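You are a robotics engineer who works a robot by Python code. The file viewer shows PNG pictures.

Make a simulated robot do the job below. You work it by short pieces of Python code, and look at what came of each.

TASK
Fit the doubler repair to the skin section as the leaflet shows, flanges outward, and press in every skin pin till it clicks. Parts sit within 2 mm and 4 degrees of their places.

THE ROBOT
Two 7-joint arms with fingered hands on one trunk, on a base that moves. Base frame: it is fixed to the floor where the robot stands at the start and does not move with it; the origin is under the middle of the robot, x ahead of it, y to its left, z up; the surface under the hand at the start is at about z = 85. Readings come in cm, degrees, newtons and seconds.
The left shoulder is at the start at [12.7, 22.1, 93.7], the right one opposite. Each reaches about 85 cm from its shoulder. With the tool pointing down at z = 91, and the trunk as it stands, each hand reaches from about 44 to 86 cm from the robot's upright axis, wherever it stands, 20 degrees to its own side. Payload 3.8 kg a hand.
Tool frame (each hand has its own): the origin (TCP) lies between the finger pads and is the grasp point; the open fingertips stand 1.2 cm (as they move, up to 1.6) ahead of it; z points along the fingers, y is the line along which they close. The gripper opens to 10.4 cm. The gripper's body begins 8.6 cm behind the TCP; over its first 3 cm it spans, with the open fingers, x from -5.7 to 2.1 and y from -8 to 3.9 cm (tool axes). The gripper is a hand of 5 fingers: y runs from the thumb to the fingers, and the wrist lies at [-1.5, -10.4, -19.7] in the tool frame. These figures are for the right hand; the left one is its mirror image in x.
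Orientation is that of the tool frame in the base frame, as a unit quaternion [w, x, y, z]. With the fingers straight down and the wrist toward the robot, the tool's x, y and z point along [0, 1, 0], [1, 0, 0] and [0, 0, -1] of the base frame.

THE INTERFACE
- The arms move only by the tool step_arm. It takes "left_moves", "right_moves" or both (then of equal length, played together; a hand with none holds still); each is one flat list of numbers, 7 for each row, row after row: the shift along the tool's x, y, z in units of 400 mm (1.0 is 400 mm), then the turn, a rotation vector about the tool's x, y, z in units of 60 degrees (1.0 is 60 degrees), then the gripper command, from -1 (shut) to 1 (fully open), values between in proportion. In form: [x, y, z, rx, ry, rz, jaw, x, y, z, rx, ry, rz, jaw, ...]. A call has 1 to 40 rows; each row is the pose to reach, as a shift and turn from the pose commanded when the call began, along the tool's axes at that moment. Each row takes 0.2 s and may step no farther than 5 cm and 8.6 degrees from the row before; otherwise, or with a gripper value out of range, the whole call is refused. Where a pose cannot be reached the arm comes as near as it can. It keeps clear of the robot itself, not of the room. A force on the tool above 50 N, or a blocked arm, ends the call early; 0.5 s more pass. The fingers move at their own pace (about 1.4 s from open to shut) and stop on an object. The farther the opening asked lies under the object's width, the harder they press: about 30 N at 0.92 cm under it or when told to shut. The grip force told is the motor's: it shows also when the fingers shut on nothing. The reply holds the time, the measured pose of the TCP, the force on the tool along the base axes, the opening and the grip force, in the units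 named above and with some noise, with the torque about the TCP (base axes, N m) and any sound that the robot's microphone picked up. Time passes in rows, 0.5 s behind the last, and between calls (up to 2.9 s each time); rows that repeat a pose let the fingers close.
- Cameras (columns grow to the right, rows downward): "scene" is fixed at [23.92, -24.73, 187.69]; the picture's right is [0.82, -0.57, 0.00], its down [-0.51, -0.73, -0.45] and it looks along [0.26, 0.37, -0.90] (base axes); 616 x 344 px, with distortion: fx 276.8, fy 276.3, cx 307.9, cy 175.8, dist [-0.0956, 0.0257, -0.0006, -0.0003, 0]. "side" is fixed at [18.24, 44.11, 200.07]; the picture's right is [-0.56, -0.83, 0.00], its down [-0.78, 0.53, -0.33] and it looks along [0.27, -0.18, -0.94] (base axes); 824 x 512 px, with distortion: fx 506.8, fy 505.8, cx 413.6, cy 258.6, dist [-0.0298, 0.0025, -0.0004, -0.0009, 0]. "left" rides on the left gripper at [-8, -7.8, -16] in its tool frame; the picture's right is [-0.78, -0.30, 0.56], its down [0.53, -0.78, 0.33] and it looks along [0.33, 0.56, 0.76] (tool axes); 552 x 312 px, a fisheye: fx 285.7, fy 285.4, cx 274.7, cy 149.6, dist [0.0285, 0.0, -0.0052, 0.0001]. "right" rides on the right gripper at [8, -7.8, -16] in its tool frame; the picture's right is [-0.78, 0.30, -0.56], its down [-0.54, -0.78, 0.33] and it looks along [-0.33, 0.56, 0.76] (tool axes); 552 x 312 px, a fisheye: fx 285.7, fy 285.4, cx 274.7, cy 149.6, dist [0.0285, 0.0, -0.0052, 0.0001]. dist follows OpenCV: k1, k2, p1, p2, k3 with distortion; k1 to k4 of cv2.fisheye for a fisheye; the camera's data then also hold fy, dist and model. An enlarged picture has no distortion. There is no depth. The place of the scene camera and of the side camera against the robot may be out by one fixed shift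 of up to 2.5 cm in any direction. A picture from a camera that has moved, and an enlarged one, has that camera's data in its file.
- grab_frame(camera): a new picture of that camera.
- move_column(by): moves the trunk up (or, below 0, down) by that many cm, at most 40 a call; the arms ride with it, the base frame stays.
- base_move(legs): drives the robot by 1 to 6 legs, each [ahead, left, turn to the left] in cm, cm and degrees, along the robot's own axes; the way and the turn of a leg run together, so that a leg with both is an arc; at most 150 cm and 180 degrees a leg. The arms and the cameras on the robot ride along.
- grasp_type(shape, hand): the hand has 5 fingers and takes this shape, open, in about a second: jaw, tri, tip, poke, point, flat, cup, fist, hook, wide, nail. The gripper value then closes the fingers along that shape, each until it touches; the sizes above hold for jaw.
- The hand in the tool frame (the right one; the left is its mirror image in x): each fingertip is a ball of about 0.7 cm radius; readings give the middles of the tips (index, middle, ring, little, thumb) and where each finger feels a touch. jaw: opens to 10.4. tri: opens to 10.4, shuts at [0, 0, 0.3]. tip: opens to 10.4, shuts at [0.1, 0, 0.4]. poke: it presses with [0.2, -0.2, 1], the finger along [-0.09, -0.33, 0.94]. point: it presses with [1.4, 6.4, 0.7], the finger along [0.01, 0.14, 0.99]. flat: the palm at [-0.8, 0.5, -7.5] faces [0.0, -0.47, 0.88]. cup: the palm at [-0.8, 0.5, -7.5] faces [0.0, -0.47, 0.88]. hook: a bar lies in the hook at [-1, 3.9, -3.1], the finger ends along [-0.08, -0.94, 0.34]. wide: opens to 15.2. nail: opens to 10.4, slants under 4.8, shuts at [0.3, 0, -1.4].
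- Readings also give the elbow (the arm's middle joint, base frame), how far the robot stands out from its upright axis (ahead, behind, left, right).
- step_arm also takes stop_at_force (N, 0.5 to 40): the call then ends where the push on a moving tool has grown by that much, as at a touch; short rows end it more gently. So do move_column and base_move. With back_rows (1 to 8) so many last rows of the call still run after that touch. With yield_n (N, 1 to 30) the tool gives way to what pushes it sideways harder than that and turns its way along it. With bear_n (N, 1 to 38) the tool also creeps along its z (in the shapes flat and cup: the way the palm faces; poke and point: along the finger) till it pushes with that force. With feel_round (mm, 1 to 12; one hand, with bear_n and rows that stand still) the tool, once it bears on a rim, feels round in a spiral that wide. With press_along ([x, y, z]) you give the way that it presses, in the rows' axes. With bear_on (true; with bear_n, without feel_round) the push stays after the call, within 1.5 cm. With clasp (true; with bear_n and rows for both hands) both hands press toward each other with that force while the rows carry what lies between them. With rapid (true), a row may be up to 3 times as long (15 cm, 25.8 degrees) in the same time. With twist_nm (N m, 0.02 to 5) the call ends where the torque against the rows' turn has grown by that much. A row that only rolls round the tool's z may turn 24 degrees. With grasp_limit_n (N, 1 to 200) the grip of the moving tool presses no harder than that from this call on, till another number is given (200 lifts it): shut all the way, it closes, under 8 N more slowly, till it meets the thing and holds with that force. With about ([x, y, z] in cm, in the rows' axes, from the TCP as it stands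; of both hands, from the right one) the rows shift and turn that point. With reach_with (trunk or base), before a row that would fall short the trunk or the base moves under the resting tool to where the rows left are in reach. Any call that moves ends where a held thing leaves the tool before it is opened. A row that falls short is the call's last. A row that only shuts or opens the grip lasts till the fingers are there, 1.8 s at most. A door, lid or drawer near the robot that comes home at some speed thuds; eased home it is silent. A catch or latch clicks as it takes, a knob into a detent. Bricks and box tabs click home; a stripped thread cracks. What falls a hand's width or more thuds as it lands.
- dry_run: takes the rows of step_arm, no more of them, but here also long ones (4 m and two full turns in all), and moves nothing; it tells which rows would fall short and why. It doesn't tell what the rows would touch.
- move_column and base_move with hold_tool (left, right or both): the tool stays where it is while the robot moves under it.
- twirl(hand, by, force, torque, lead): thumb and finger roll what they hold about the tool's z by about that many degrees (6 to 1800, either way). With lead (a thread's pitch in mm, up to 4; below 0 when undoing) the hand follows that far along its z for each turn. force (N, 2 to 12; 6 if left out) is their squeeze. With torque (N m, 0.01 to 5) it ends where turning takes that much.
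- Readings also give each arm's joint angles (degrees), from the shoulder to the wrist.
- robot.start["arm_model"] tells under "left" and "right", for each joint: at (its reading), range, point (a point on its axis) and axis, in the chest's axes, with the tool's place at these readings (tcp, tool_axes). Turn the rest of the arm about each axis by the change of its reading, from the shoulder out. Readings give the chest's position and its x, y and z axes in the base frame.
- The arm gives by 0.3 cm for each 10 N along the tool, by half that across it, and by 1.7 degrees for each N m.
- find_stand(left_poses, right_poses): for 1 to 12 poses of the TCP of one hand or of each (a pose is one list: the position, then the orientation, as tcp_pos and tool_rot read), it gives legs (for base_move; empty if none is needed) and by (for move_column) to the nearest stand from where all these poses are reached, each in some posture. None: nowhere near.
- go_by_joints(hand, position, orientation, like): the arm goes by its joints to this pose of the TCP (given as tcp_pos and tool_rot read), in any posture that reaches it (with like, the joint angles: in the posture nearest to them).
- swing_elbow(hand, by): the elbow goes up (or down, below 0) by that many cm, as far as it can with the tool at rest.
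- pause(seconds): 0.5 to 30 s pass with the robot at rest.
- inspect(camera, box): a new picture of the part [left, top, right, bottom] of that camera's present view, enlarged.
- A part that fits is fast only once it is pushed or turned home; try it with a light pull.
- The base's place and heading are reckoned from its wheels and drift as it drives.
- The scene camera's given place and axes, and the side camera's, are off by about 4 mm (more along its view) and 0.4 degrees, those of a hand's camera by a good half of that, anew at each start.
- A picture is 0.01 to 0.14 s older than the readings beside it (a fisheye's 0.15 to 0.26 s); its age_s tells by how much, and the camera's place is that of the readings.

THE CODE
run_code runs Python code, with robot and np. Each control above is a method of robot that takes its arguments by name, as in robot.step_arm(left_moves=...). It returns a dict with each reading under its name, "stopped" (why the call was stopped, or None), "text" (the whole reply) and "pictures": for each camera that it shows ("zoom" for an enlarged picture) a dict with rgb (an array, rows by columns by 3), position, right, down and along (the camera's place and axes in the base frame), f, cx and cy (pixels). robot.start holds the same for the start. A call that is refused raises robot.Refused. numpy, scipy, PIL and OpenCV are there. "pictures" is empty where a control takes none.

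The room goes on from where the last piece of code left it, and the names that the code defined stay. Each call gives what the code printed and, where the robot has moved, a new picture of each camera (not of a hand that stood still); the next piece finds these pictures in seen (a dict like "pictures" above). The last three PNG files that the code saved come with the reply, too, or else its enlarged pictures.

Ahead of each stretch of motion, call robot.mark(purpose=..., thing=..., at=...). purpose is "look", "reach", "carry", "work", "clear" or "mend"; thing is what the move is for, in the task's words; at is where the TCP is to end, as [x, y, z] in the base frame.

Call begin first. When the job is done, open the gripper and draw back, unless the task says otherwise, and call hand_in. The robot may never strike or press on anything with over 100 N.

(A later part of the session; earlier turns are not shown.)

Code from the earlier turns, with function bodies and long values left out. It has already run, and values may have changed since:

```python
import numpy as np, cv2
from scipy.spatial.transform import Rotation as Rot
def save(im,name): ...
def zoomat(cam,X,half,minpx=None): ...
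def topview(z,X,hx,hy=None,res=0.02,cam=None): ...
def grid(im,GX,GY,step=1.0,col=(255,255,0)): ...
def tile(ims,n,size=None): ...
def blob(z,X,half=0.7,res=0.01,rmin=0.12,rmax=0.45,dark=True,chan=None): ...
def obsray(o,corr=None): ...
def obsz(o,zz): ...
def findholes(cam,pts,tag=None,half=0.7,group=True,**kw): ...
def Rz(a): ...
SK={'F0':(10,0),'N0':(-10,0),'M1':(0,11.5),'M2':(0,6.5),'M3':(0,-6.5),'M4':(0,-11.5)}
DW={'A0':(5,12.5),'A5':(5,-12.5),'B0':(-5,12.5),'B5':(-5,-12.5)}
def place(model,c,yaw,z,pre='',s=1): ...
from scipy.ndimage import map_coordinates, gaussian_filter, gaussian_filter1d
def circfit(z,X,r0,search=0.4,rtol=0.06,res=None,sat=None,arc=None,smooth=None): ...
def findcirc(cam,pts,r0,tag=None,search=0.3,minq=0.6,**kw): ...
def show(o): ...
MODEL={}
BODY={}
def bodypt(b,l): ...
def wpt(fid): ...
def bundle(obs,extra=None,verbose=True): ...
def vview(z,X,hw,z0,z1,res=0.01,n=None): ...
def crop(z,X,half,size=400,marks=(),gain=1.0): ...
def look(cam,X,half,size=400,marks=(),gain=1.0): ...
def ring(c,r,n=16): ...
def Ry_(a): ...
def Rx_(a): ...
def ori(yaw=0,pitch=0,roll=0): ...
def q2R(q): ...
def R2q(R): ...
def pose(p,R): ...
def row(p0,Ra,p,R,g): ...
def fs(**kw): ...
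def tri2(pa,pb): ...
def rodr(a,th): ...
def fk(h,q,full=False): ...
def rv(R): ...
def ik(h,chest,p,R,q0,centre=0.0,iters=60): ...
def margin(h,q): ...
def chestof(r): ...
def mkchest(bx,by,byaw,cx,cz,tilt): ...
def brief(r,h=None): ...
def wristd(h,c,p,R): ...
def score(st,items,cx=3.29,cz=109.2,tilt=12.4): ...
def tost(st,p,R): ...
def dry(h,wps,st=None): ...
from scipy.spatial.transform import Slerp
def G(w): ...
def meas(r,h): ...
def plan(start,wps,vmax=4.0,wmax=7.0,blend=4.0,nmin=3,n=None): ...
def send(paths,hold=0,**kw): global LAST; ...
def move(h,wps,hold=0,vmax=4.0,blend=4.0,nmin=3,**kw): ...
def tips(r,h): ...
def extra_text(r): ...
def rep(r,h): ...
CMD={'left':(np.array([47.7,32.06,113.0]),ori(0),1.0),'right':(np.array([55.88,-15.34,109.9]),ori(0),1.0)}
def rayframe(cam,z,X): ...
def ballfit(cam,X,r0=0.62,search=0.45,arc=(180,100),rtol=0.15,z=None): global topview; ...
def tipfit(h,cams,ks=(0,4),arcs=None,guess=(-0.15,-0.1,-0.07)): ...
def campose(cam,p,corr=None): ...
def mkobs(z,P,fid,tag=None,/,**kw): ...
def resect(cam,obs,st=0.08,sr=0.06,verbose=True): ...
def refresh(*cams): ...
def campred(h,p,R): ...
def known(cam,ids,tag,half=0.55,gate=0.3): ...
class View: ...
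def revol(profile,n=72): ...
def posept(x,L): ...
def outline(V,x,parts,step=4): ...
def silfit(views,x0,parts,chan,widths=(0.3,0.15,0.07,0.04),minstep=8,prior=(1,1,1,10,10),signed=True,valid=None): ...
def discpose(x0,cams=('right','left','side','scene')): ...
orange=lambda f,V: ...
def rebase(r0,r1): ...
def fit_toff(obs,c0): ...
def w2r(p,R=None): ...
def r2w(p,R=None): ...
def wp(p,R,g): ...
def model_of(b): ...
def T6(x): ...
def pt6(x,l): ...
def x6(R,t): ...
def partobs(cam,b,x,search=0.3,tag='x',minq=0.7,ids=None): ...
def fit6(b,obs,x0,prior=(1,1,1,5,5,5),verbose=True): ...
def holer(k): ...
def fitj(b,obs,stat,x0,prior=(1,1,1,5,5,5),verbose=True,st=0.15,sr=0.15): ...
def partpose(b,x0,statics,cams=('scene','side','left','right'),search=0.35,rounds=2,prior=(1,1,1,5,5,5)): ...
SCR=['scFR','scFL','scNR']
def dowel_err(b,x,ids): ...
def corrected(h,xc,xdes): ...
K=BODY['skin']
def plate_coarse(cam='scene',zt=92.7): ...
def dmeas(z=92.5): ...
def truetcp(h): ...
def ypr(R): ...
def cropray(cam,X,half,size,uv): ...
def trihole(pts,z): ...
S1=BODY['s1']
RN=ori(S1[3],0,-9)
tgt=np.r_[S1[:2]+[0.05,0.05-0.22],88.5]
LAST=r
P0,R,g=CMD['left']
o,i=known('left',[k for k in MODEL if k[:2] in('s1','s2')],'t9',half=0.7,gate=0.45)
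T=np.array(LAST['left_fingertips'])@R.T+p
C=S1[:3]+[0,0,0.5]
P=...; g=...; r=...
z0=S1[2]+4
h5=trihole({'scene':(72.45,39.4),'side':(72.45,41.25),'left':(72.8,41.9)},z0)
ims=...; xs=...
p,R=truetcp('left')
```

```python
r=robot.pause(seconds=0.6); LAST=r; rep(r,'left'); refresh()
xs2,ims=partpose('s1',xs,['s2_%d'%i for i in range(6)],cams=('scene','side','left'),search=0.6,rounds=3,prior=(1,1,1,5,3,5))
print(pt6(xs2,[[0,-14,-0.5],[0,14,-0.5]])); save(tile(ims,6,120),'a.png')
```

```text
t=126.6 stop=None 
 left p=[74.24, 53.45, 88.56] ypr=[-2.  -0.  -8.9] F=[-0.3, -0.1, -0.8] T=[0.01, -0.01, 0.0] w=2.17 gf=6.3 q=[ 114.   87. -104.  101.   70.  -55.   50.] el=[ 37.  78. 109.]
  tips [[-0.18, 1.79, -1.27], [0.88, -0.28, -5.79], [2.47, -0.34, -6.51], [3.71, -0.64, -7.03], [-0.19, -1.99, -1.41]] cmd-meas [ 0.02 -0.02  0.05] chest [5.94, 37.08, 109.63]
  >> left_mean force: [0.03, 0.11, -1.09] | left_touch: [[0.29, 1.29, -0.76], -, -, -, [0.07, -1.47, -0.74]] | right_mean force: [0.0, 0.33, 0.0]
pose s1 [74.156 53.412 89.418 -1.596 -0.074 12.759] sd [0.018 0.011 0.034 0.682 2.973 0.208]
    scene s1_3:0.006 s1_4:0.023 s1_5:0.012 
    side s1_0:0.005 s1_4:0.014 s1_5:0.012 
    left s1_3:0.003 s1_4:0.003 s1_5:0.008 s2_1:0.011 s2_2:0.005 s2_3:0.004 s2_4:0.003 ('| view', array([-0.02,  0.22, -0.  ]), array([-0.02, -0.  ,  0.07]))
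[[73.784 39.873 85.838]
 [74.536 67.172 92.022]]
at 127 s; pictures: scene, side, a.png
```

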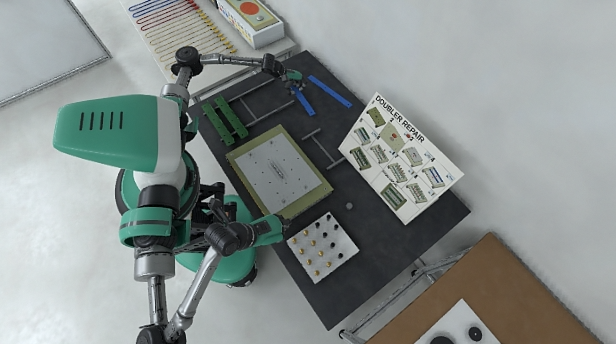

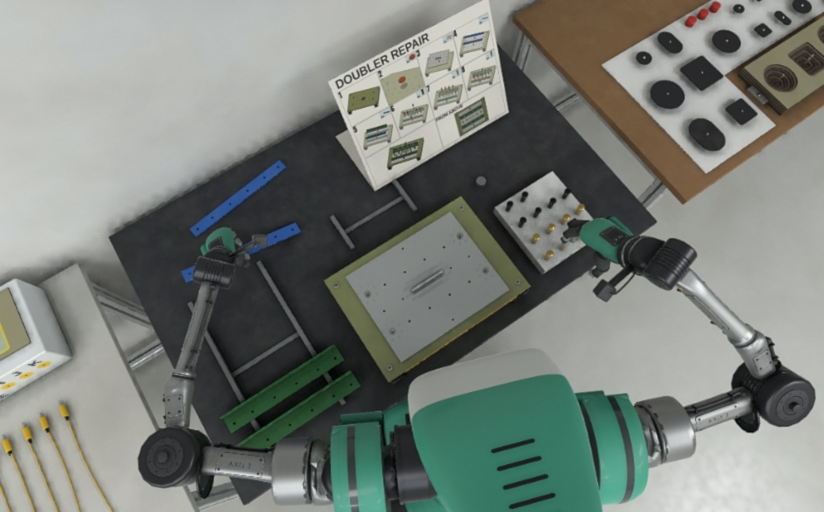

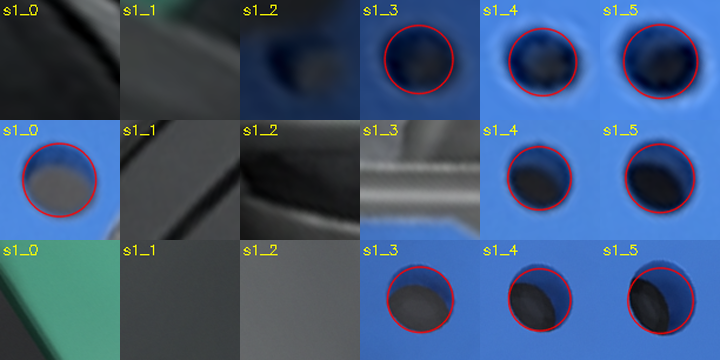

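```python
xs=xs2.copy(); xs[3]=-1.9; xs[4]=0
def dryw(h,wl):
    p0,Ra,g=CMD[h]; rows=[]
    for p,R,g in wl: rows+=row(p0,Ra,p,R,g)
    return robot.dry_run(**{h+'_moves':[float(v) for v in rows]})['text'].split('\n')[0:3]
for name,dx in [('A',5),('B',-5)]:
    c=bodypt(K,(dx,0,0)); des=np.r_[c[:2],K[2]+3.3,K[3],0,0]; w=corrected('left',xs,des); w2=(w[0]-[0,0,2.3],w[1],w[2])
    q,err,pts=ik('left',chestof(LAST),w2[0],w2[1],LAST['left_joint angles'],centre=20)
    print(name,w[0],ypr(w[1]),q.round(),margin('left',q).min().round(),err.round(2),pts[3].round(),dryw('left',[(CMD['left'][0]+[0,0,7],CMD['left'][1],-1),(w[0]+[0,0,4],w[1],-1),w,w2]))
```

```text
A [49.026 22.301 92.541] [ -0.211   0.091 -21.759] [ 94.  49. -83. 133.  44. -90. 117.] 11.0 0.0 [ 48.  63. 106.] ['every row is in reach', 'left fingertips at the last pose, as now bent (base frame): [[50.8, 22.6, 91.3], [48.7, 25.3, 95.0], [48.6, 27.0, 95.1], [48.4, 28.3, 95.1], [47.0, 22.6, 91.3]]']
B [39.026 22.267 92.541] [ -0.211   0.091 -21.759] [105.  38. -94. 143.  49. -99. 138.] 1.0 0.0 [ 49.  57. 110.] ['left hand would fall short: row 2 (row 2: joint 4 at its end (1 is at the shoulder); short by 11.8 cm and 4.0 degrees; another posture of the arm reaches the last pose; with reach_with the robot looks for a place from which the rows are in reach)', 'left fingertips at the last pose, as now bent (base frame): [[40.8, 22.5, 91.2], [38.7, 25.2, 95.0], [38.6, 27.0, 95.1], [38.4, 28.3, 95.1], [37.0, 22.6, 91.3]]']
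at 127 s; pictures: scene, side
```

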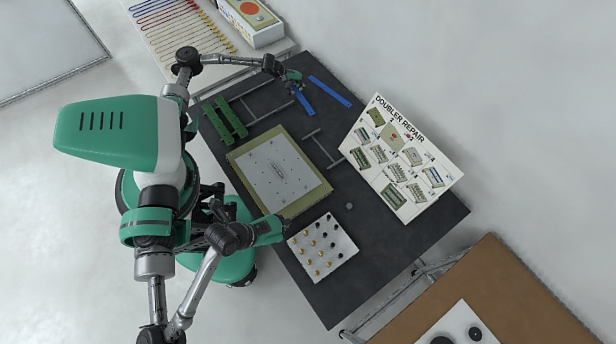

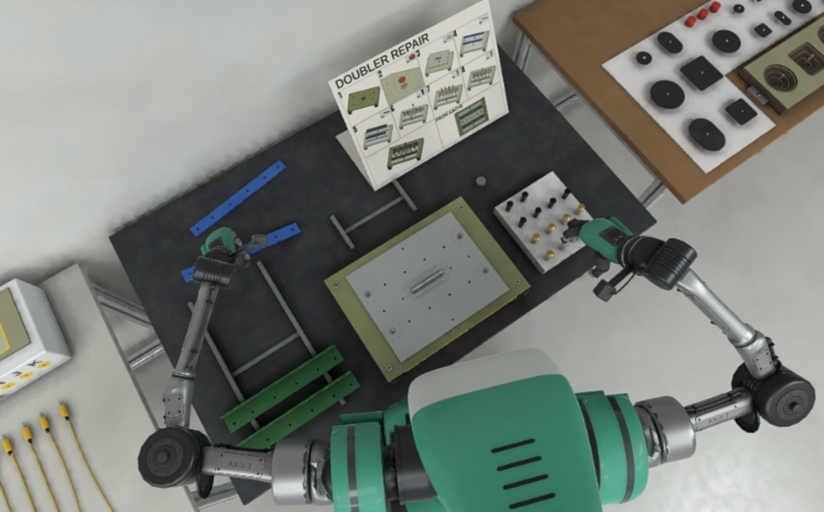

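```python
c=bodypt(K,(5,0,0)); des=np.r_[c[:2],K[2]+4.4,K[3],0,0]; w=corrected('left',xs,des)
P,R,g=CMD['left']; Rm=Slerp([0,1],Rot.from_matrix([R,w[1]]))(0.7).as_matrix()
robot.mark(purpose="carry",thing="blue strip",at=list(w[0]-[0,0,3]))
r=move('left',[(P+[0,0,8],Rm,g),(w[0]+[0,0,3.0],w[1],g),w],hold=2,vmax=2.2,blend=3.5); rep(r,'left')
refresh()
def strips_view(X,cams=('scene','side','left','right')):
    ims=[]
    for c in cams:
        z=zoomat(c,X,[4,16,0.1]); im,GX,GY=topview(z,X,4,17,0.03); ims.append(grid(im,GX,GY,2))
    save(tile(ims,1),'a.png')
strips_view(des[:3])
```

```text
t=132.3 stop=None 
 left p=[48.9, 22.19, 93.48] ypr=[ -0.4   0.2 -21.7] F=[-0.5, -0.8, -0.7] T=[-0.02, 0.01, -0.01] w=2.17 gf=7.1 q=[117.  49. -99. 133.  56. -83. 123.] el=[ 48.  63. 114.]
  tips [[-0.18, 1.79, -1.27], [0.88, -0.28, -5.79], [2.47, -0.34, -6.51], [3.71, -0.64, -7.03], [-0.19, -1.99, -1.41]] cmd-meas [0.13 0.11 0.16] chest [5.94, 36.92, 109.49]
  >> left_mean force: [-0.05, 0.23, -0.67] | left_touch: [[0.16, 1.32, -0.88], -, -, -, [0.03, -1.42, -0.72]] | right_mean force: [0.45, -0.23, 0.11] | left joints allow a turn about the tool's z of: [70.0, -60.0]
at 132 s; pictures: scene, left, side, a.png
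```

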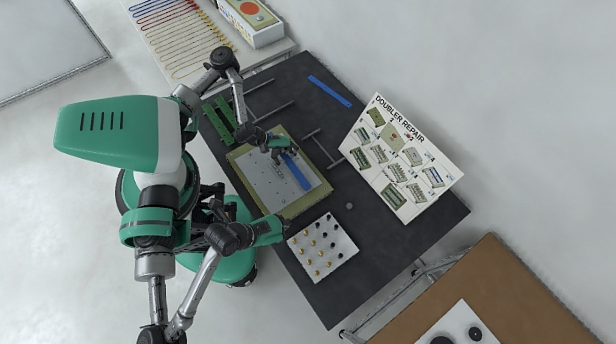

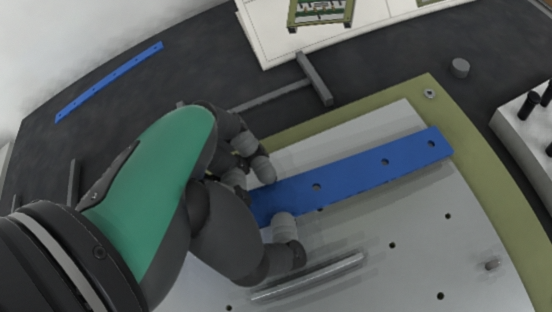

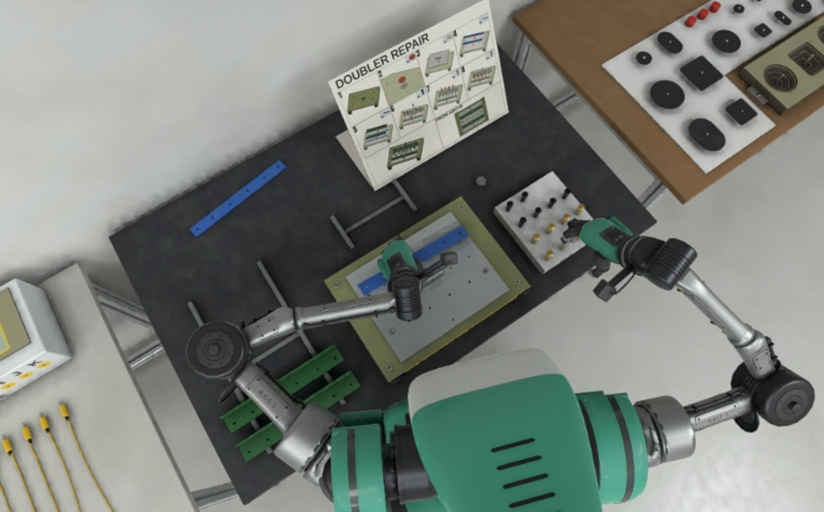

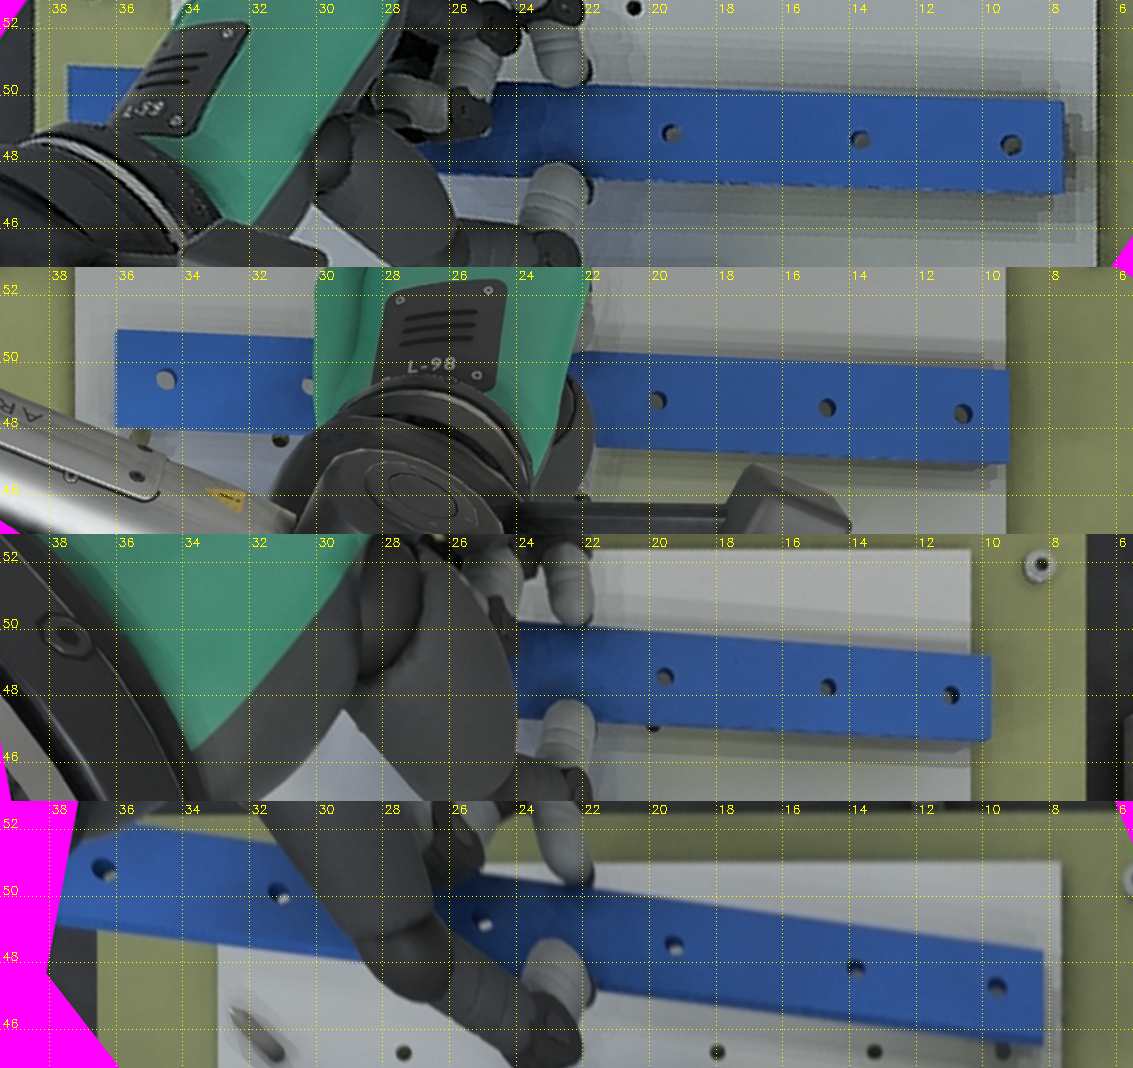

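```python
z0=des[2]
h5=trihole({'scene':(48.5,9.15),'side':(48.43,10.6),'left':(48.0,10.95),'right':(47.25,9.58)},z0); h0=trihole({'side':(49.48,34.5),'right':(50.75,36.35)},z0); print(h5,h0)
def partobs(cam,b,x,search=0.3,tag='x',minq=0.65,ids=None):
    pts={k:pt6(x,l) for k,l in model_of(b).items() if ids is None or k in ids}
    return findcirc(cam,pts,holer,tag,search=search,minq=minq,rtol=0.05)
def from2(h0,h5):
    d=h0-h5; d/=np.linalg.norm(d); return np.r_[(h0+h5)/2,np.degrees(np.arctan2(-d[0],d[1])),0,np.degrees(np.arcsin(d[2]))]
x0=from2(h0[0],h5[0]); print(x0)
DST=['d_'+k for k in SK]
xs,ims=partpose('s1',x0,SCR+DST,cams=('scene','side','left','right'),search=0.3,rounds=2,prior=(1,1,1,5,0.1,5))
save(tile(ims,6,120),'a.png')
dowel_err('s1',xs,{'s1_0':'A0','s1_5':'A5'})
```

```text
(array([48.947,  9.886, 92.43 ]), [0.04573942260901968, 0.12466240717370924, 0.1520261280690115, 0.10032082973773312]) (array([49.023, 34.617, 95.966]), [0.01762119257152642, 0.017621192571535466])
[48.985 22.252 94.198 -0.175  0.     8.136]
pose s1 [48.995 22.276 94.254  0.225 -0.     9.165] sd [0.012 0.006 0.034 0.055 0.1   0.141]
    scene s1_5:0.004 
    side s1_0:0.001 s1_3:0.003 s1_4:0.007 s1_5:0.006 
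    left s1_3:0.082 s1_4:0.106 s1_5:0.125 scFR:0.007 d_M2:0.012 d_M3:0.013 d_M4:0.022 d_B4:0.005 ('| view', array([0.28, 0.03, 0.07]), array([0.14, 0.05, 0.06]))
    right scFR:0.012 scNR:0.020 d_N0:0.008 d_M2:0.005 d_M4:0.027 d_B1:0.006 d_A3:0.009 d_A4:0.004 ('| view', array([-0.  ,  0.06, -0.02]), array([ 0.1 , -0.  , -0.02]))
   s1_0 hole-dowel [ 0.11 -0.37  6.29]
   s1_5 hole-dowel [ 0.17 -0.05  2.31]
at 132 s; pictures: a.png
```

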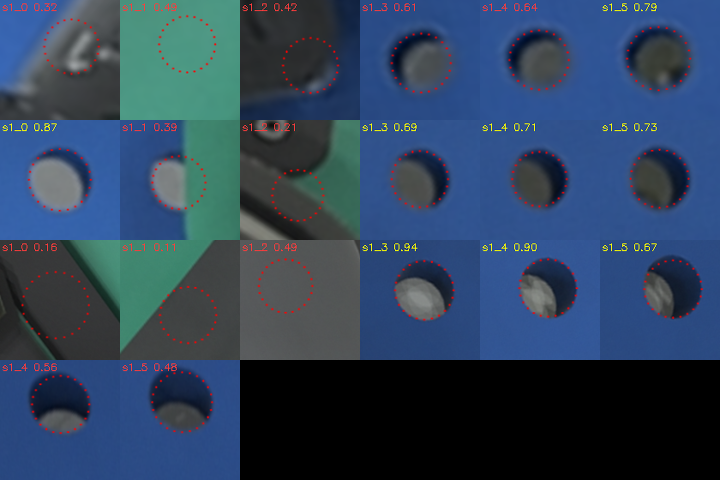

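```python
lib16=r'''
def blob2(z,X,r0,chan,search=0.3,res=0.008,frac=0.3):
    half=r0+search+0.1
    im,GX,GY=topview(z,X,half,half,res)
    if ((im[...,0]==255)&(im[...,1]==0)).mean()>0.02: return None,im
    g=gaussian_filter(chan(im.astype(np.float32)),0.015/res)
    bg=np.percentile(g,65); mn=np.percentile(g,4)
    if bg<15 or bg-mn<10: return None,im
    n,lab,st,ce=cv2.connectedComponentsWithStats((g<bg-frac*(bg-mn)).astype(np.uint8))
    best=None
    for i in range(1,n):
        if st[i,0]==0 or st[i,1]==0 or st[i,0]+st[i,2]==g.shape[1] or st[i,1]+st[i,3]==g.shape[0]: continue
        cs,_=cv2.findContours((lab==i).astype(np.uint8),cv2.RETR_EXTERNAL,cv2.CHAIN_APPROX_NONE); c=cv2.convexHull(cs[0]); M=cv2.moments(c)
        if M['m00']<10: continue
        r=np.sqrt(M['m00']/np.pi)*res; cen=np.array([M['m10'],M['m01']])/M['m00']; dev=np.linalg.norm(c[:,0]-cen,axis=1).std()*res
        if abs(r-r0)<0.05 and dev<0.03: best=(cen,r,dev)
    if best is None: return None,im
    im=im.copy(); cv2.circle(im,tuple((best[0]*16).astype(int).tolist()),int(best[1]/res*16),(255,0,0),1,cv2.LINE_AA,4)
    return (np.array([GX[0,0]-best[0][1]*res,GY[0,0]-best[0][0]*res,X[2]]),best[1],1.0,1.0),im
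CH={'s':lambda f:f[...,2]-f[...,0],'g':lambda f:f[...,1]-(f[...,0]+f[...,2])/2}
def partobs(cam,b,x,search=0.3,tag='x',minq=0.65,ids=None):
    global circfit
    pts={k:pt6(x,l) for k,l in model_of(b).items() if ids is None or k in ids}
    if b=='d': return findcirc(cam,pts,holer,tag,search=search,minq=minq,rtol=0.05)
    old=circfit; circfit=lambda z,X,r,s,**kw: blob2(z,X,r+0.01,CH[b[0]],s)
    try: return findcirc(cam,pts,holer,tag,search=search,minq=minq)
    finally: circfit=old
def known(cam,ids,tag,half=0.55,gate=0.3):
    o,i=findholes(cam,{k:wpt(k) for k in ids if not k.startswith('d_')},tag,half=half)
    o=[q for q in o if np.linalg.norm(q['P']-wpt(q['id']))<gate and (q['id'].startswith('sc') or abs(q['r']-holer(q['id']))<0.03)]
    o2,i2=findcirc(cam,{k:wpt(k) for k in ids if k.startswith('d_')},holer,tag,search=gate,minq=0.85,rtol=0.05)
    return o+o2,i+i2
'''
open('lib16.py','w').write(lib16); exec(lib16)
xs,ims=partpose('s1',xs,SCR+DST,cams=('scene','side','left','right'),search=0.3,rounds=2,prior=(1,1,1,5,0.1,5))
save(tile(ims,6,120),'a.png')
dowel_err('s1',xs,{'s1_0':'A0','s1_5':'A5'})
X=bodypt(K,DW['A5'])+[0,0,2]
save(tile([look(c,X,2,450,gain=1.4) for c in ['scene','side','left','right']],4),'b.png')
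```

```text
pose s1 [49.013 22.259 94.245  0.231 -0.     8.629] sd [0.01  0.006 0.024 0.057 0.1   0.125]
    scene s1_3:0.054 s1_4:0.055 s1_5:0.057 
    side s1_0:0.004 s1_3:0.051 s1_4:0.077 s1_5:0.099 
    left s1_3:0.010 s1_4:0.012 s1_5:0.015 scFR:0.004 d_M2:0.009 d_M3:0.010 d_M4:0.012 d_B4:0.007 ('| view', array([0.22, 0.06, 0.02]), array([ 0.07, -0.11,  0.05]))
    right s1_4:0.010 s1_5:0.010 scFR:0.008 scNR:0.012 d_N0:0.003 d_M2:0.002 d_M3:0.009 d_M4:0.008 d_B1:0.005 d_B2:0.000 d_A3:0.003 d_B3:0.004 d_A4:0.006 d_B4:0.008 ('| view', array([-0.02,  0.05, -0.07]), array([ 0.1 , -0.06, -0.  ]))
   s1_0 hole-dowel [ 0.13 -0.37  6.17]
   s1_5 hole-dowel [ 0.19 -0.08  2.41]
at 132 s; pictures: a.png, b.png
```

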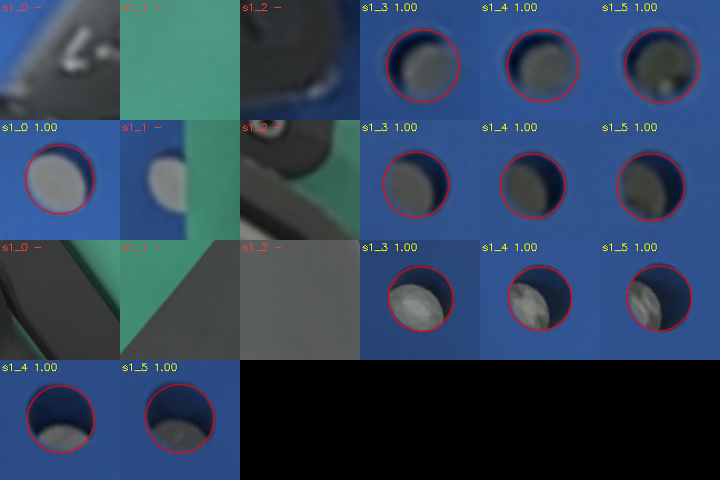

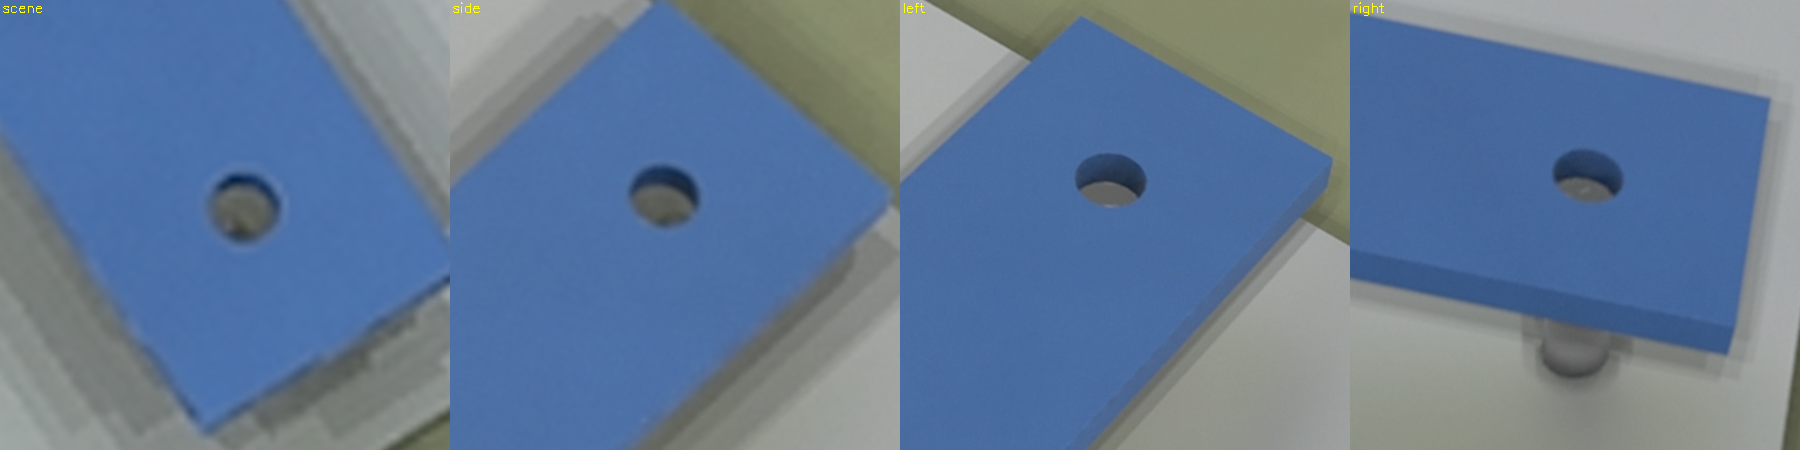

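```python
P,R,g=CMD['left']
robot.mark(purpose="carry",thing="blue strip",at=list(P+[-0.16,0.2,-3.2]))
r=send({'left':[(P+[-0.17,0.07,0.0],R,g),(P+[-0.17,0.09,-0.15],R,g),(P+[-0.17,0.12,-0.5],R,g),(P+[-0.17,0.15,-0.9],R,g),(P+[-0.17,0.17,-1.1],R,g)]},hold=1); rep(r,'left')
refresh()
xs,ims=partpose('s1',np.r_[48.85,22.43,93.15,0.1,0,5.2],SCR+DST,cams=('scene','side','left','right'),search=0.4,rounds=3,prior=(1,1,1,5,0.1,5))
save(tile(ims,6,120),'a.png')
dowel_err('s1',xs,{'s1_0':'A0','s1_5':'A5'})
save(tile([look(c,X,2,450,gain=1.4) for c in ['scene','side','left','right']],4),'b.png')
```

```text
t=133.6 stop=None 
 left p=[48.84, 22.28, 92.11] ypr=[ -0.4   0.2 -21.7] F=[-0.2, 0.0, -0.6] T=[-0.04, 0.01, 0.04] w=2.2 gf=6.7 q=[ 116.   49. -100.  134.   54.  -82.  124.] el=[ 48.  63. 113.]
  tips [[-0.22, 1.87, -1.26], [0.88, -0.28, -5.79], [2.47, -0.34, -6.51], [3.71, -0.64, -7.03], [-0.28, -1.88, -1.5]] cmd-meas [0.02 0.19 0.43] chest [5.96, 36.92, 109.48]
  >> left_touch: [[0.25, 1.58, -0.73], -, -, -, [0.1, -1.41, -0.85]] | left joints allow a turn about the tool's z of: [70.0, -60.0]
pose s1 [49.034 22.427 93.057 -0.796  0.     4.586] sd [0.009 0.005 0.023 0.056 0.1   0.144]
    scene s1_3:0.016 s1_4:0.009 s1_5:0.002 
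    side s1_0:0.004 s1_3:0.010 s1_4:0.025 s1_5:0.025 
    left s1_3:0.027 s1_4:0.023 s1_5:0.066 scFR:0.003 d_M2:0.001 d_M3:0.004 d_M4:0.007 d_B4:0.004 ('| view', array([0.02, 0.19, 0.2 ]), array([-0.04, -0.04,  0.01]))
    right s1_3:0.028 s1_4:0.015 s1_5:0.011 scFR:0.010 scNR:0.013 d_N0:0.002 d_M2:0.007 d_M3:0.006 d_M4:0.009 d_B1:0.005 d_B2:0.002 d_A3:0.008 d_B3:0.005 d_B4:0.007 ('| view', array([-0.07,  0.05, -0.03]), array([ 0.1 , -0.06, -0.  ]))
   s1_0 hole-dowel [ 0.37 -0.1   4.1 ]
   s1_5 hole-dowel [-0.02 -0.02  2.1 ]
at 134 s; pictures: scene, left, side, a.png, b.png
```

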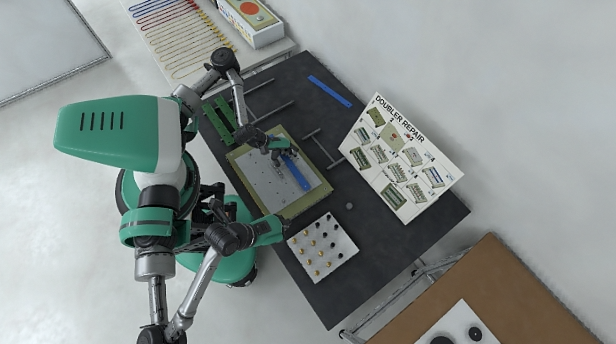

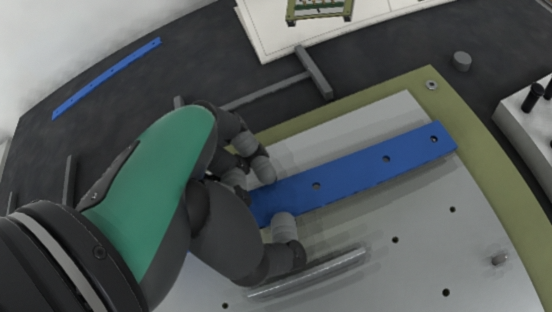

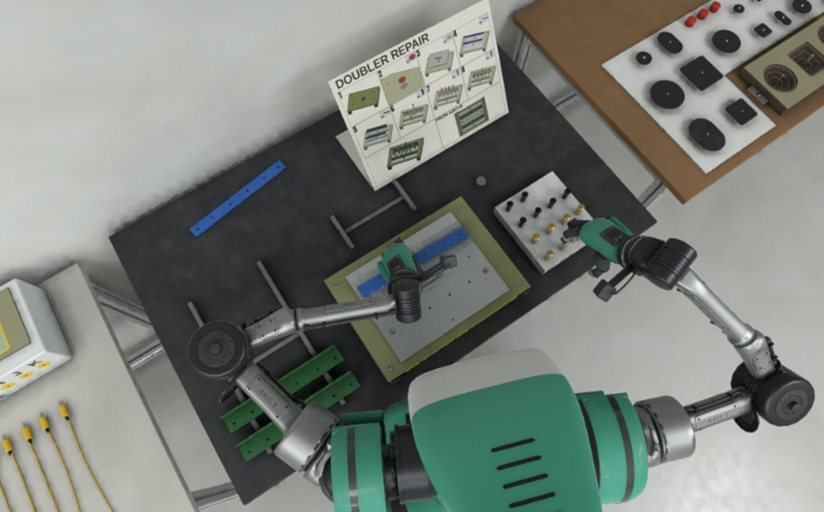

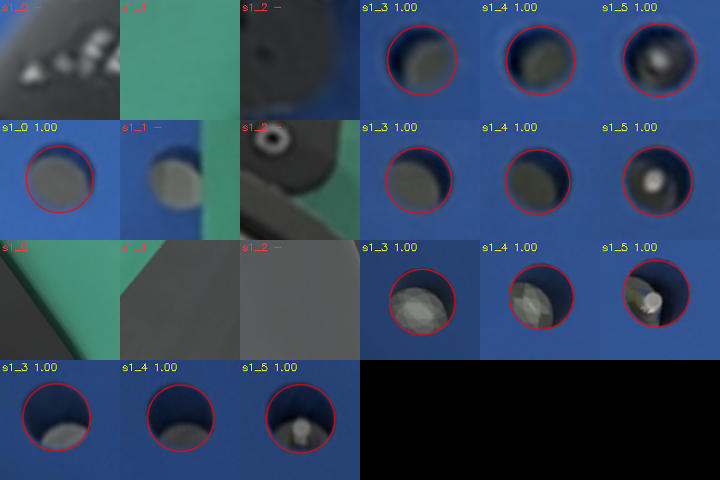

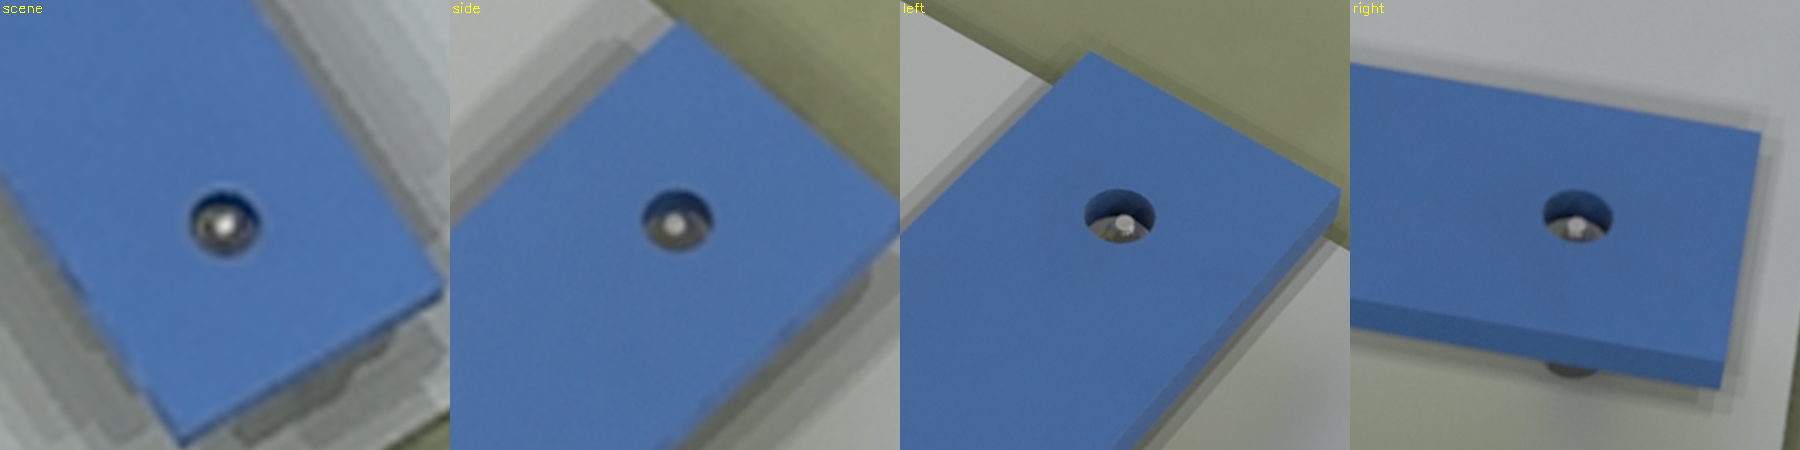

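```python
P,R,g=CMD['left']
r=send({'left':[(P+[-0.15,0.03,-0.1],R,g),(P+[-0.2,0.05,-0.35],R,g),(P+[-0.2,0.06,-0.55],R,g)]},hold=2); rep(r,'left')
refresh()
xs,ims=partpose('s1',np.r_[48.87,22.47,92.5,0.0,0,2.8],SCR+DST,cams=('scene','side','left','right'),search=0.4,rounds=3,prior=(1,1,1,5,0.1,5))
save(tile(ims,6,120),'a.png')
dowel_err('s1',xs,{'s1_0':'A0','s1_5':'A5'})
X0=bodypt(K,DW['A0'])+[0,0,2]; XT=np.array([45.5,22.5,92.8])
save(tile([look(c,X0,2,450,gain=1.4) for c in ['side','right']]+[look(c,XT,3.5,450,gain=1.4) for c in ['scene','right']],4),'b.png')
```

```text
t=134.7 stop=None 
 left p=[48.72, 22.36, 91.62] ypr=[ -0.4   0.2 -21.7] F=[-0.7, -0.3, -0.7] T=[-0.02, -0.01, 0.01] w=2.13 gf=7.1 q=[ 115.   49. -101.  134.   52.  -82.  125.] el=[ 48.  63. 113.]
  tips [[-0.15, 1.83, -1.33], [0.88, -0.28, -5.79], [2.47, -0.34, -6.51], [3.71, -0.64, -7.03], [-0.28, -1.88, -1.5]] cmd-meas [-0.06  0.17  0.37] chest [5.95, 36.92, 109.48]
  >> left_mean force: [0.01, -0.06, -0.97] | left_touch: [[0.15, 1.38, -0.69], -, -, -, [0.04, -1.35, -0.85]] | right_mean force: [-0.26, -0.15, -0.12] | left joints allow a turn about the tool's z of: [70.0, -60.0]
pose s1 [48.826 22.523 92.482 -0.014 -0.     1.768] sd [0.008 0.004 0.022 0.051 0.1   0.13 ]
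    scene s1_3:0.018 s1_4:0.004 s1_5:0.013 
    side s1_0:0.005 s1_3:0.007 s1_4:0.012 s1_5:0.010 
    left s1_3:0.008 s1_4:0.002 s1_5:0.007 scFR:0.005 d_M2:0.004 d_M3:0.003 d_M4:0.003 d_B4:0.003 ('| view', array([0.1 , 0.16, 0.01]), array([-0.  , -0.06,  0.1 ]))
    right s1_3:0.011 s1_4:0.003 s1_5:0.004 scFR:0.005 scNR:0.017 d_N0:0.001 d_M2:0.006 d_M3:0.003 d_M4:0.008 d_B1:0.002 d_B2:0.002 d_B3:0.009 d_B4:0.005 ('| view', array([-0.07,  0.05, -0.03]), array([ 0.1 , -0.07,  0.01]))
   s1_0 hole-dowel [-0.01  0.03  2.91]
   s1_5 hole-dowel [-0.05  0.04  2.14]
at 135 s; pictures: scene, left, side, a.png, b.png
```

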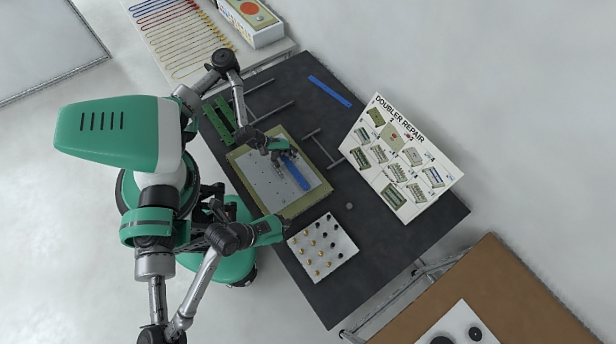

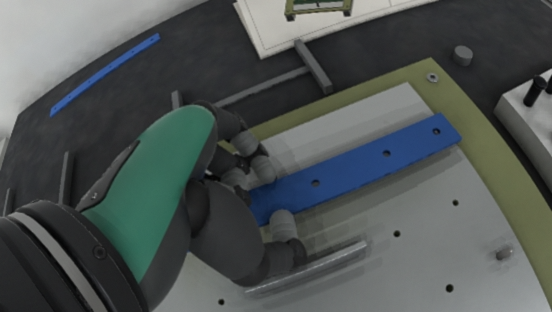

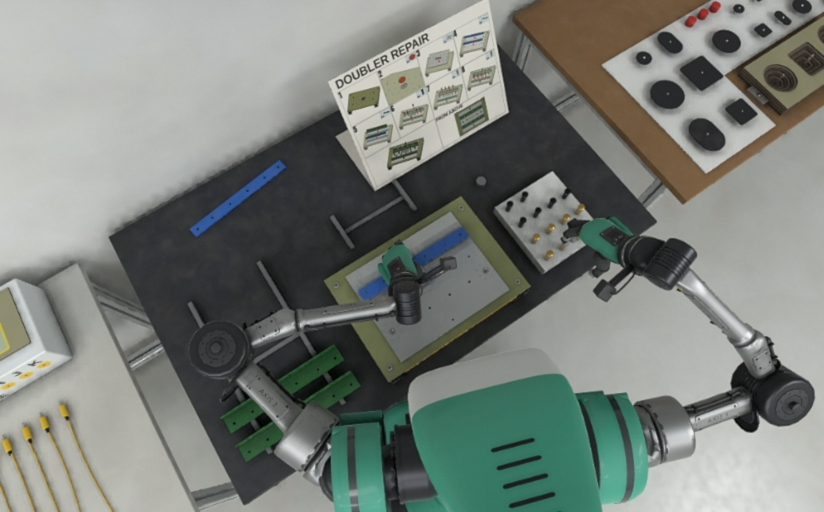

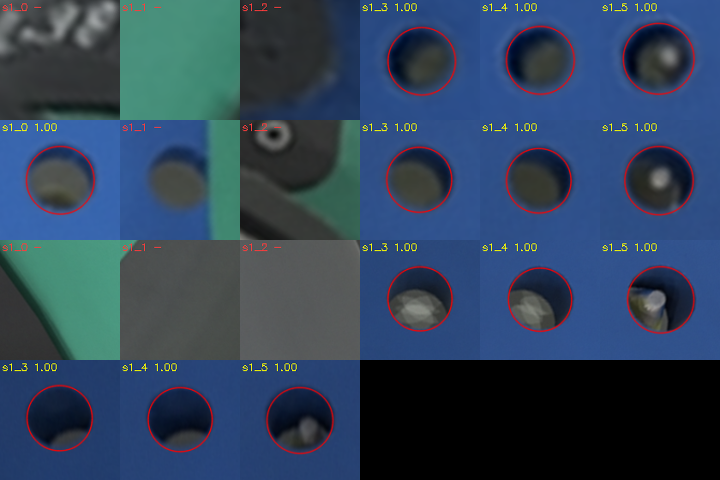

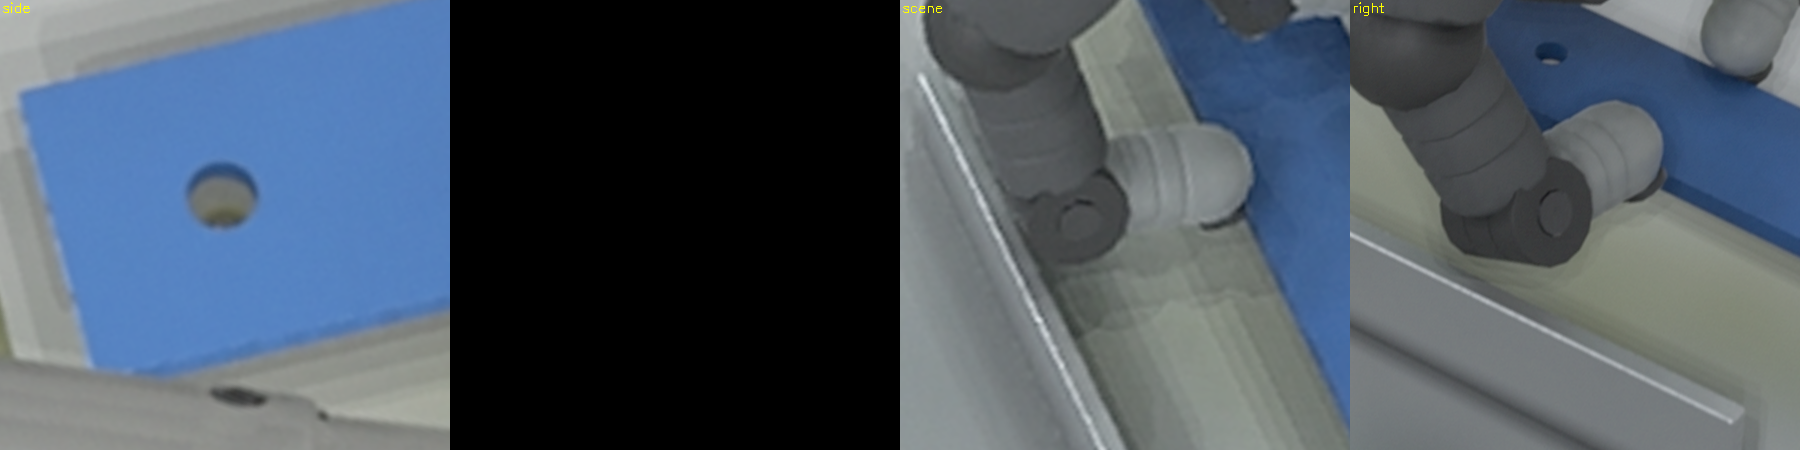

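```python
P,R,g=CMD['left']
r=move('left',[(P+[0.02,-0.02,-0.62],R,g)],hold=1,nmin=3); rep(r,'left')
refresh()
xs,ims=partpose('s1',np.r_[48.86,22.48,91.88,0.0,0,0.3],SCR+DST,cams=('scene','side','left','right'),search=0.4,rounds=3,prior=(1,1,1,5,0.1,5))
dowel_err('s1',xs,{'s1_0':'A0','s1_5':'A5'})
save(tile([look('side',X0,2,450,gain=1.4),look('left',X,2,450,gain=1.4)]+[look(c,XT,3.5,450,gain=1.4) for c in ['scene','right']],4),'b.png')
```

```text
t=135.7 stop=None 
 left p=[48.65, 22.52, 91.11] ypr=[ -0.4   0.2 -21.7] F=[-0.1, -1.6, 0.0] T=[-0.04, 0.04, -0.03] w=2.08 gf=6.9 q=[ 115.   49. -102.  134.   52.  -82.  125.] el=[ 48.  62. 113.]
  tips [[-0.15, 1.83, -1.33], [0.88, -0.28, -5.79], [2.47, -0.34, -6.51], [3.71, -0.64, -7.03], [-0.28, -1.88, -1.5]] cmd-meas [ 0.03 -0.01  0.26] chest [5.87, 36.85, 109.84]
  >> left_touch: [[0.17, 1.5, -0.71], -, -, -, [0.14, -1.36, -0.74]] | left joints allow a turn about the tool's z of: [70.0, -60.0]
pose s1 [48.885 22.497 91.953  0.167 -0.    -0.01 ] sd [0.009 0.005 0.026 0.055 0.1   0.151]
    scene s1_3:0.019 s1_4:0.012 s1_5:0.009 
    side s1_0:0.002 s1_3:0.018 s1_4:0.028 s1_5:0.025 
    left s1_3:0.039 s1_4:0.019 s1_5:0.008 scFR:0.007 d_M2:0.008 d_M3:0.008 d_M4:0.010 d_B4:0.004 ('| view', array([ 0.12,  0.29, -0.04]), array([-0.02, -0.12,  0.04]))
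    right s1_3:0.038 s1_4:0.018 s1_5:0.008 scFR:0.005 scNR:0.017 d_N0:0.002 d_M2:0.007 d_M3:0.014 d_M4:0.012 d_B1:0.003 d_B2:0.001 d_B3:0.006 d_B4:0.007 ('| view', array([-0.04,  0.04,  0.05]), array([ 0.09, -0.14,  0.01]))
   s1_0 hole-dowel [0.01 0.01 2.  ]
   s1_5 hole-dowel [0.04 0.01 2.  ]
at 136 s; pictures: scene, left, side, b.png
```

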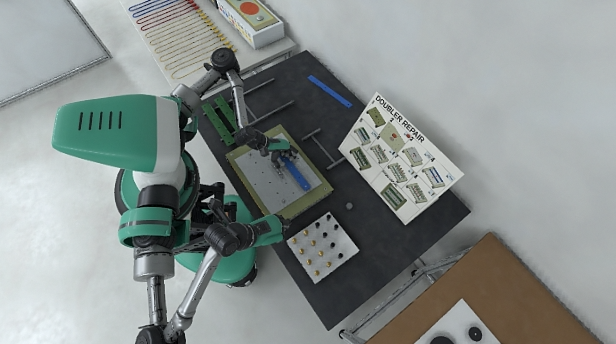

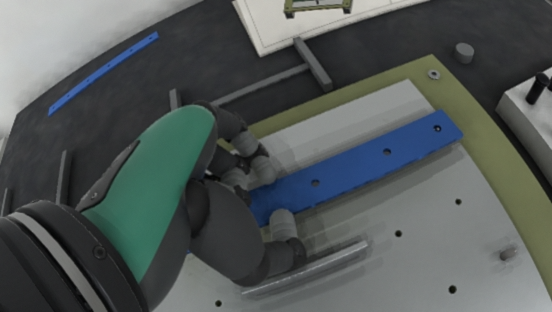

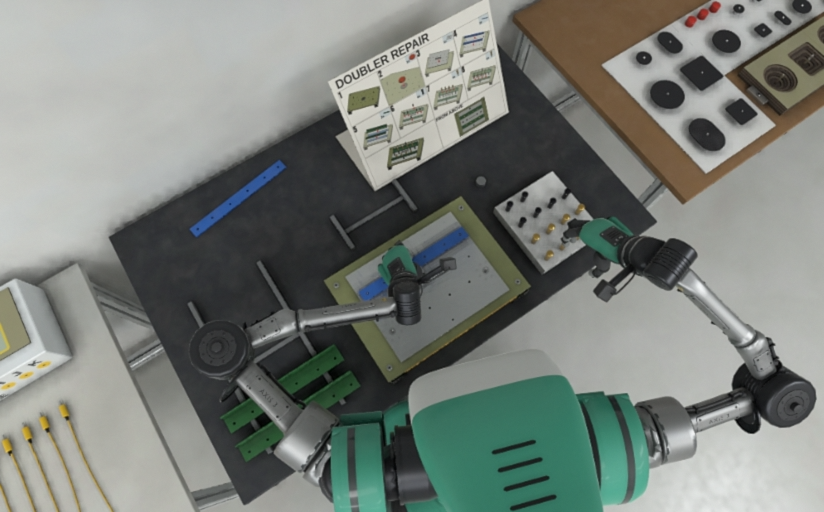

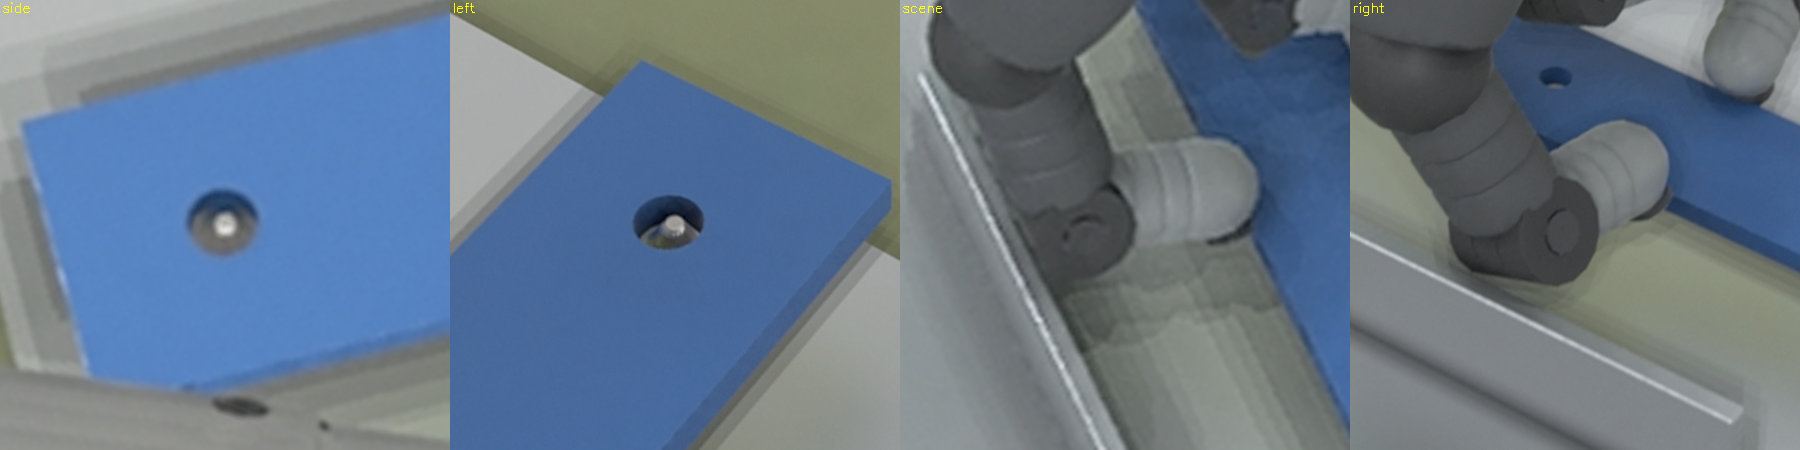

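```python
P,R,g=CMD['left']
robot.mark(purpose="clear",thing="blue strip",at=list(P+[0.3,0,2]))
r=send({'left':[(P,R,G(2.9)),(P+[0.2,0,0.1],R,G(3.3)),(P+[0.3,0,0.7],R,G(3.5)),(P+[0.3,0,1.6],R,G(3.8)),(P+[0.3,0,2.0],R,G(3.8))]}); rep(r,'left')
refresh()
save(tile([look('side',X0-[0,0,1],2,450,gain=1.4),look('left',X-[0,0,1],2,450,gain=1.4),look('right',X-[0,0,1],2,450,gain=1.4),look('right',XT,5,450,gain=1.4)],4),'b.png')
xs,ims=partpose('s1',np.r_[48.86,22.48,90.78,0.0,0,0.0],SCR+DST,cams=('scene','side','left','right'),search=0.4,rounds=2,prior=(1,1,1,5,0.1,5),) 
dowel_err('s1',xs,{'s1_0':'A0','s1_5':'A5'})
```

```text
t=137.8 stop=None 
 left p=[49.03, 22.56, 93.16] ypr=[ -0.3   0.2 -21.9] F=[0.3, 0.4, 0.4] T=[0.0, 0.0, 0.02] w=3.92 gf=0.1 q=[ 116.   50. -100.  134.   55.  -82.  123.] el=[ 48.  63. 113.]
  tips [[-0.17, 2.61, -1.36], [0.91, -0.37, -4.85], [2.48, -0.68, -5.55], [3.62, -0.76, -6.2], [-0.09, -2.73, -1.5]] cmd-meas [-0.05 -0.05  0.21] chest [5.88, 36.87, 109.83]
  >> left joints allow a turn about the tool's z of: [70.0, -60.0]
pose s1 [48.875 22.497 90.678  0.136 -0.     0.22 ] sd [0.009 0.006 0.019 0.089 0.1   0.182]
    scene s1_2:0.008 s1_3:0.002 s1_4:0.018 
    side s1_3:0.023 s1_4:0.009 
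    left s1_3:0.008 s1_4:0.007 scFR:0.007 d_M2:0.001 d_M3:0.004 d_M4:0.005 d_A3:0.174 d_A4:0.203 d_B4:0.005 ('| view', array([ 0.07,  0.15, -0.19]), array([-0.  ,  0.03,  0.03]))
    right s1_3:0.023 s1_4:0.010 scFR:0.003 scNR:0.015 d_N0:0.001 d_M2:0.002 d_M3:0.005 d_M4:0.010 d_B1:0.001 d_B2:0.003 d_A3:0.310 d_B3:0.005 d_A4:0.298 d_B4:0.007 ('| view', array([-0.07,  0.03, -0.06]), array([ 0.12, -0.09,  0.01]))
   s1_0 hole-dowel [0.01 0.01 0.77]
   s1_5 hole-dowel [0.03 0.01 0.67]
at 138 s; pictures: scene, left, side, b.png
```

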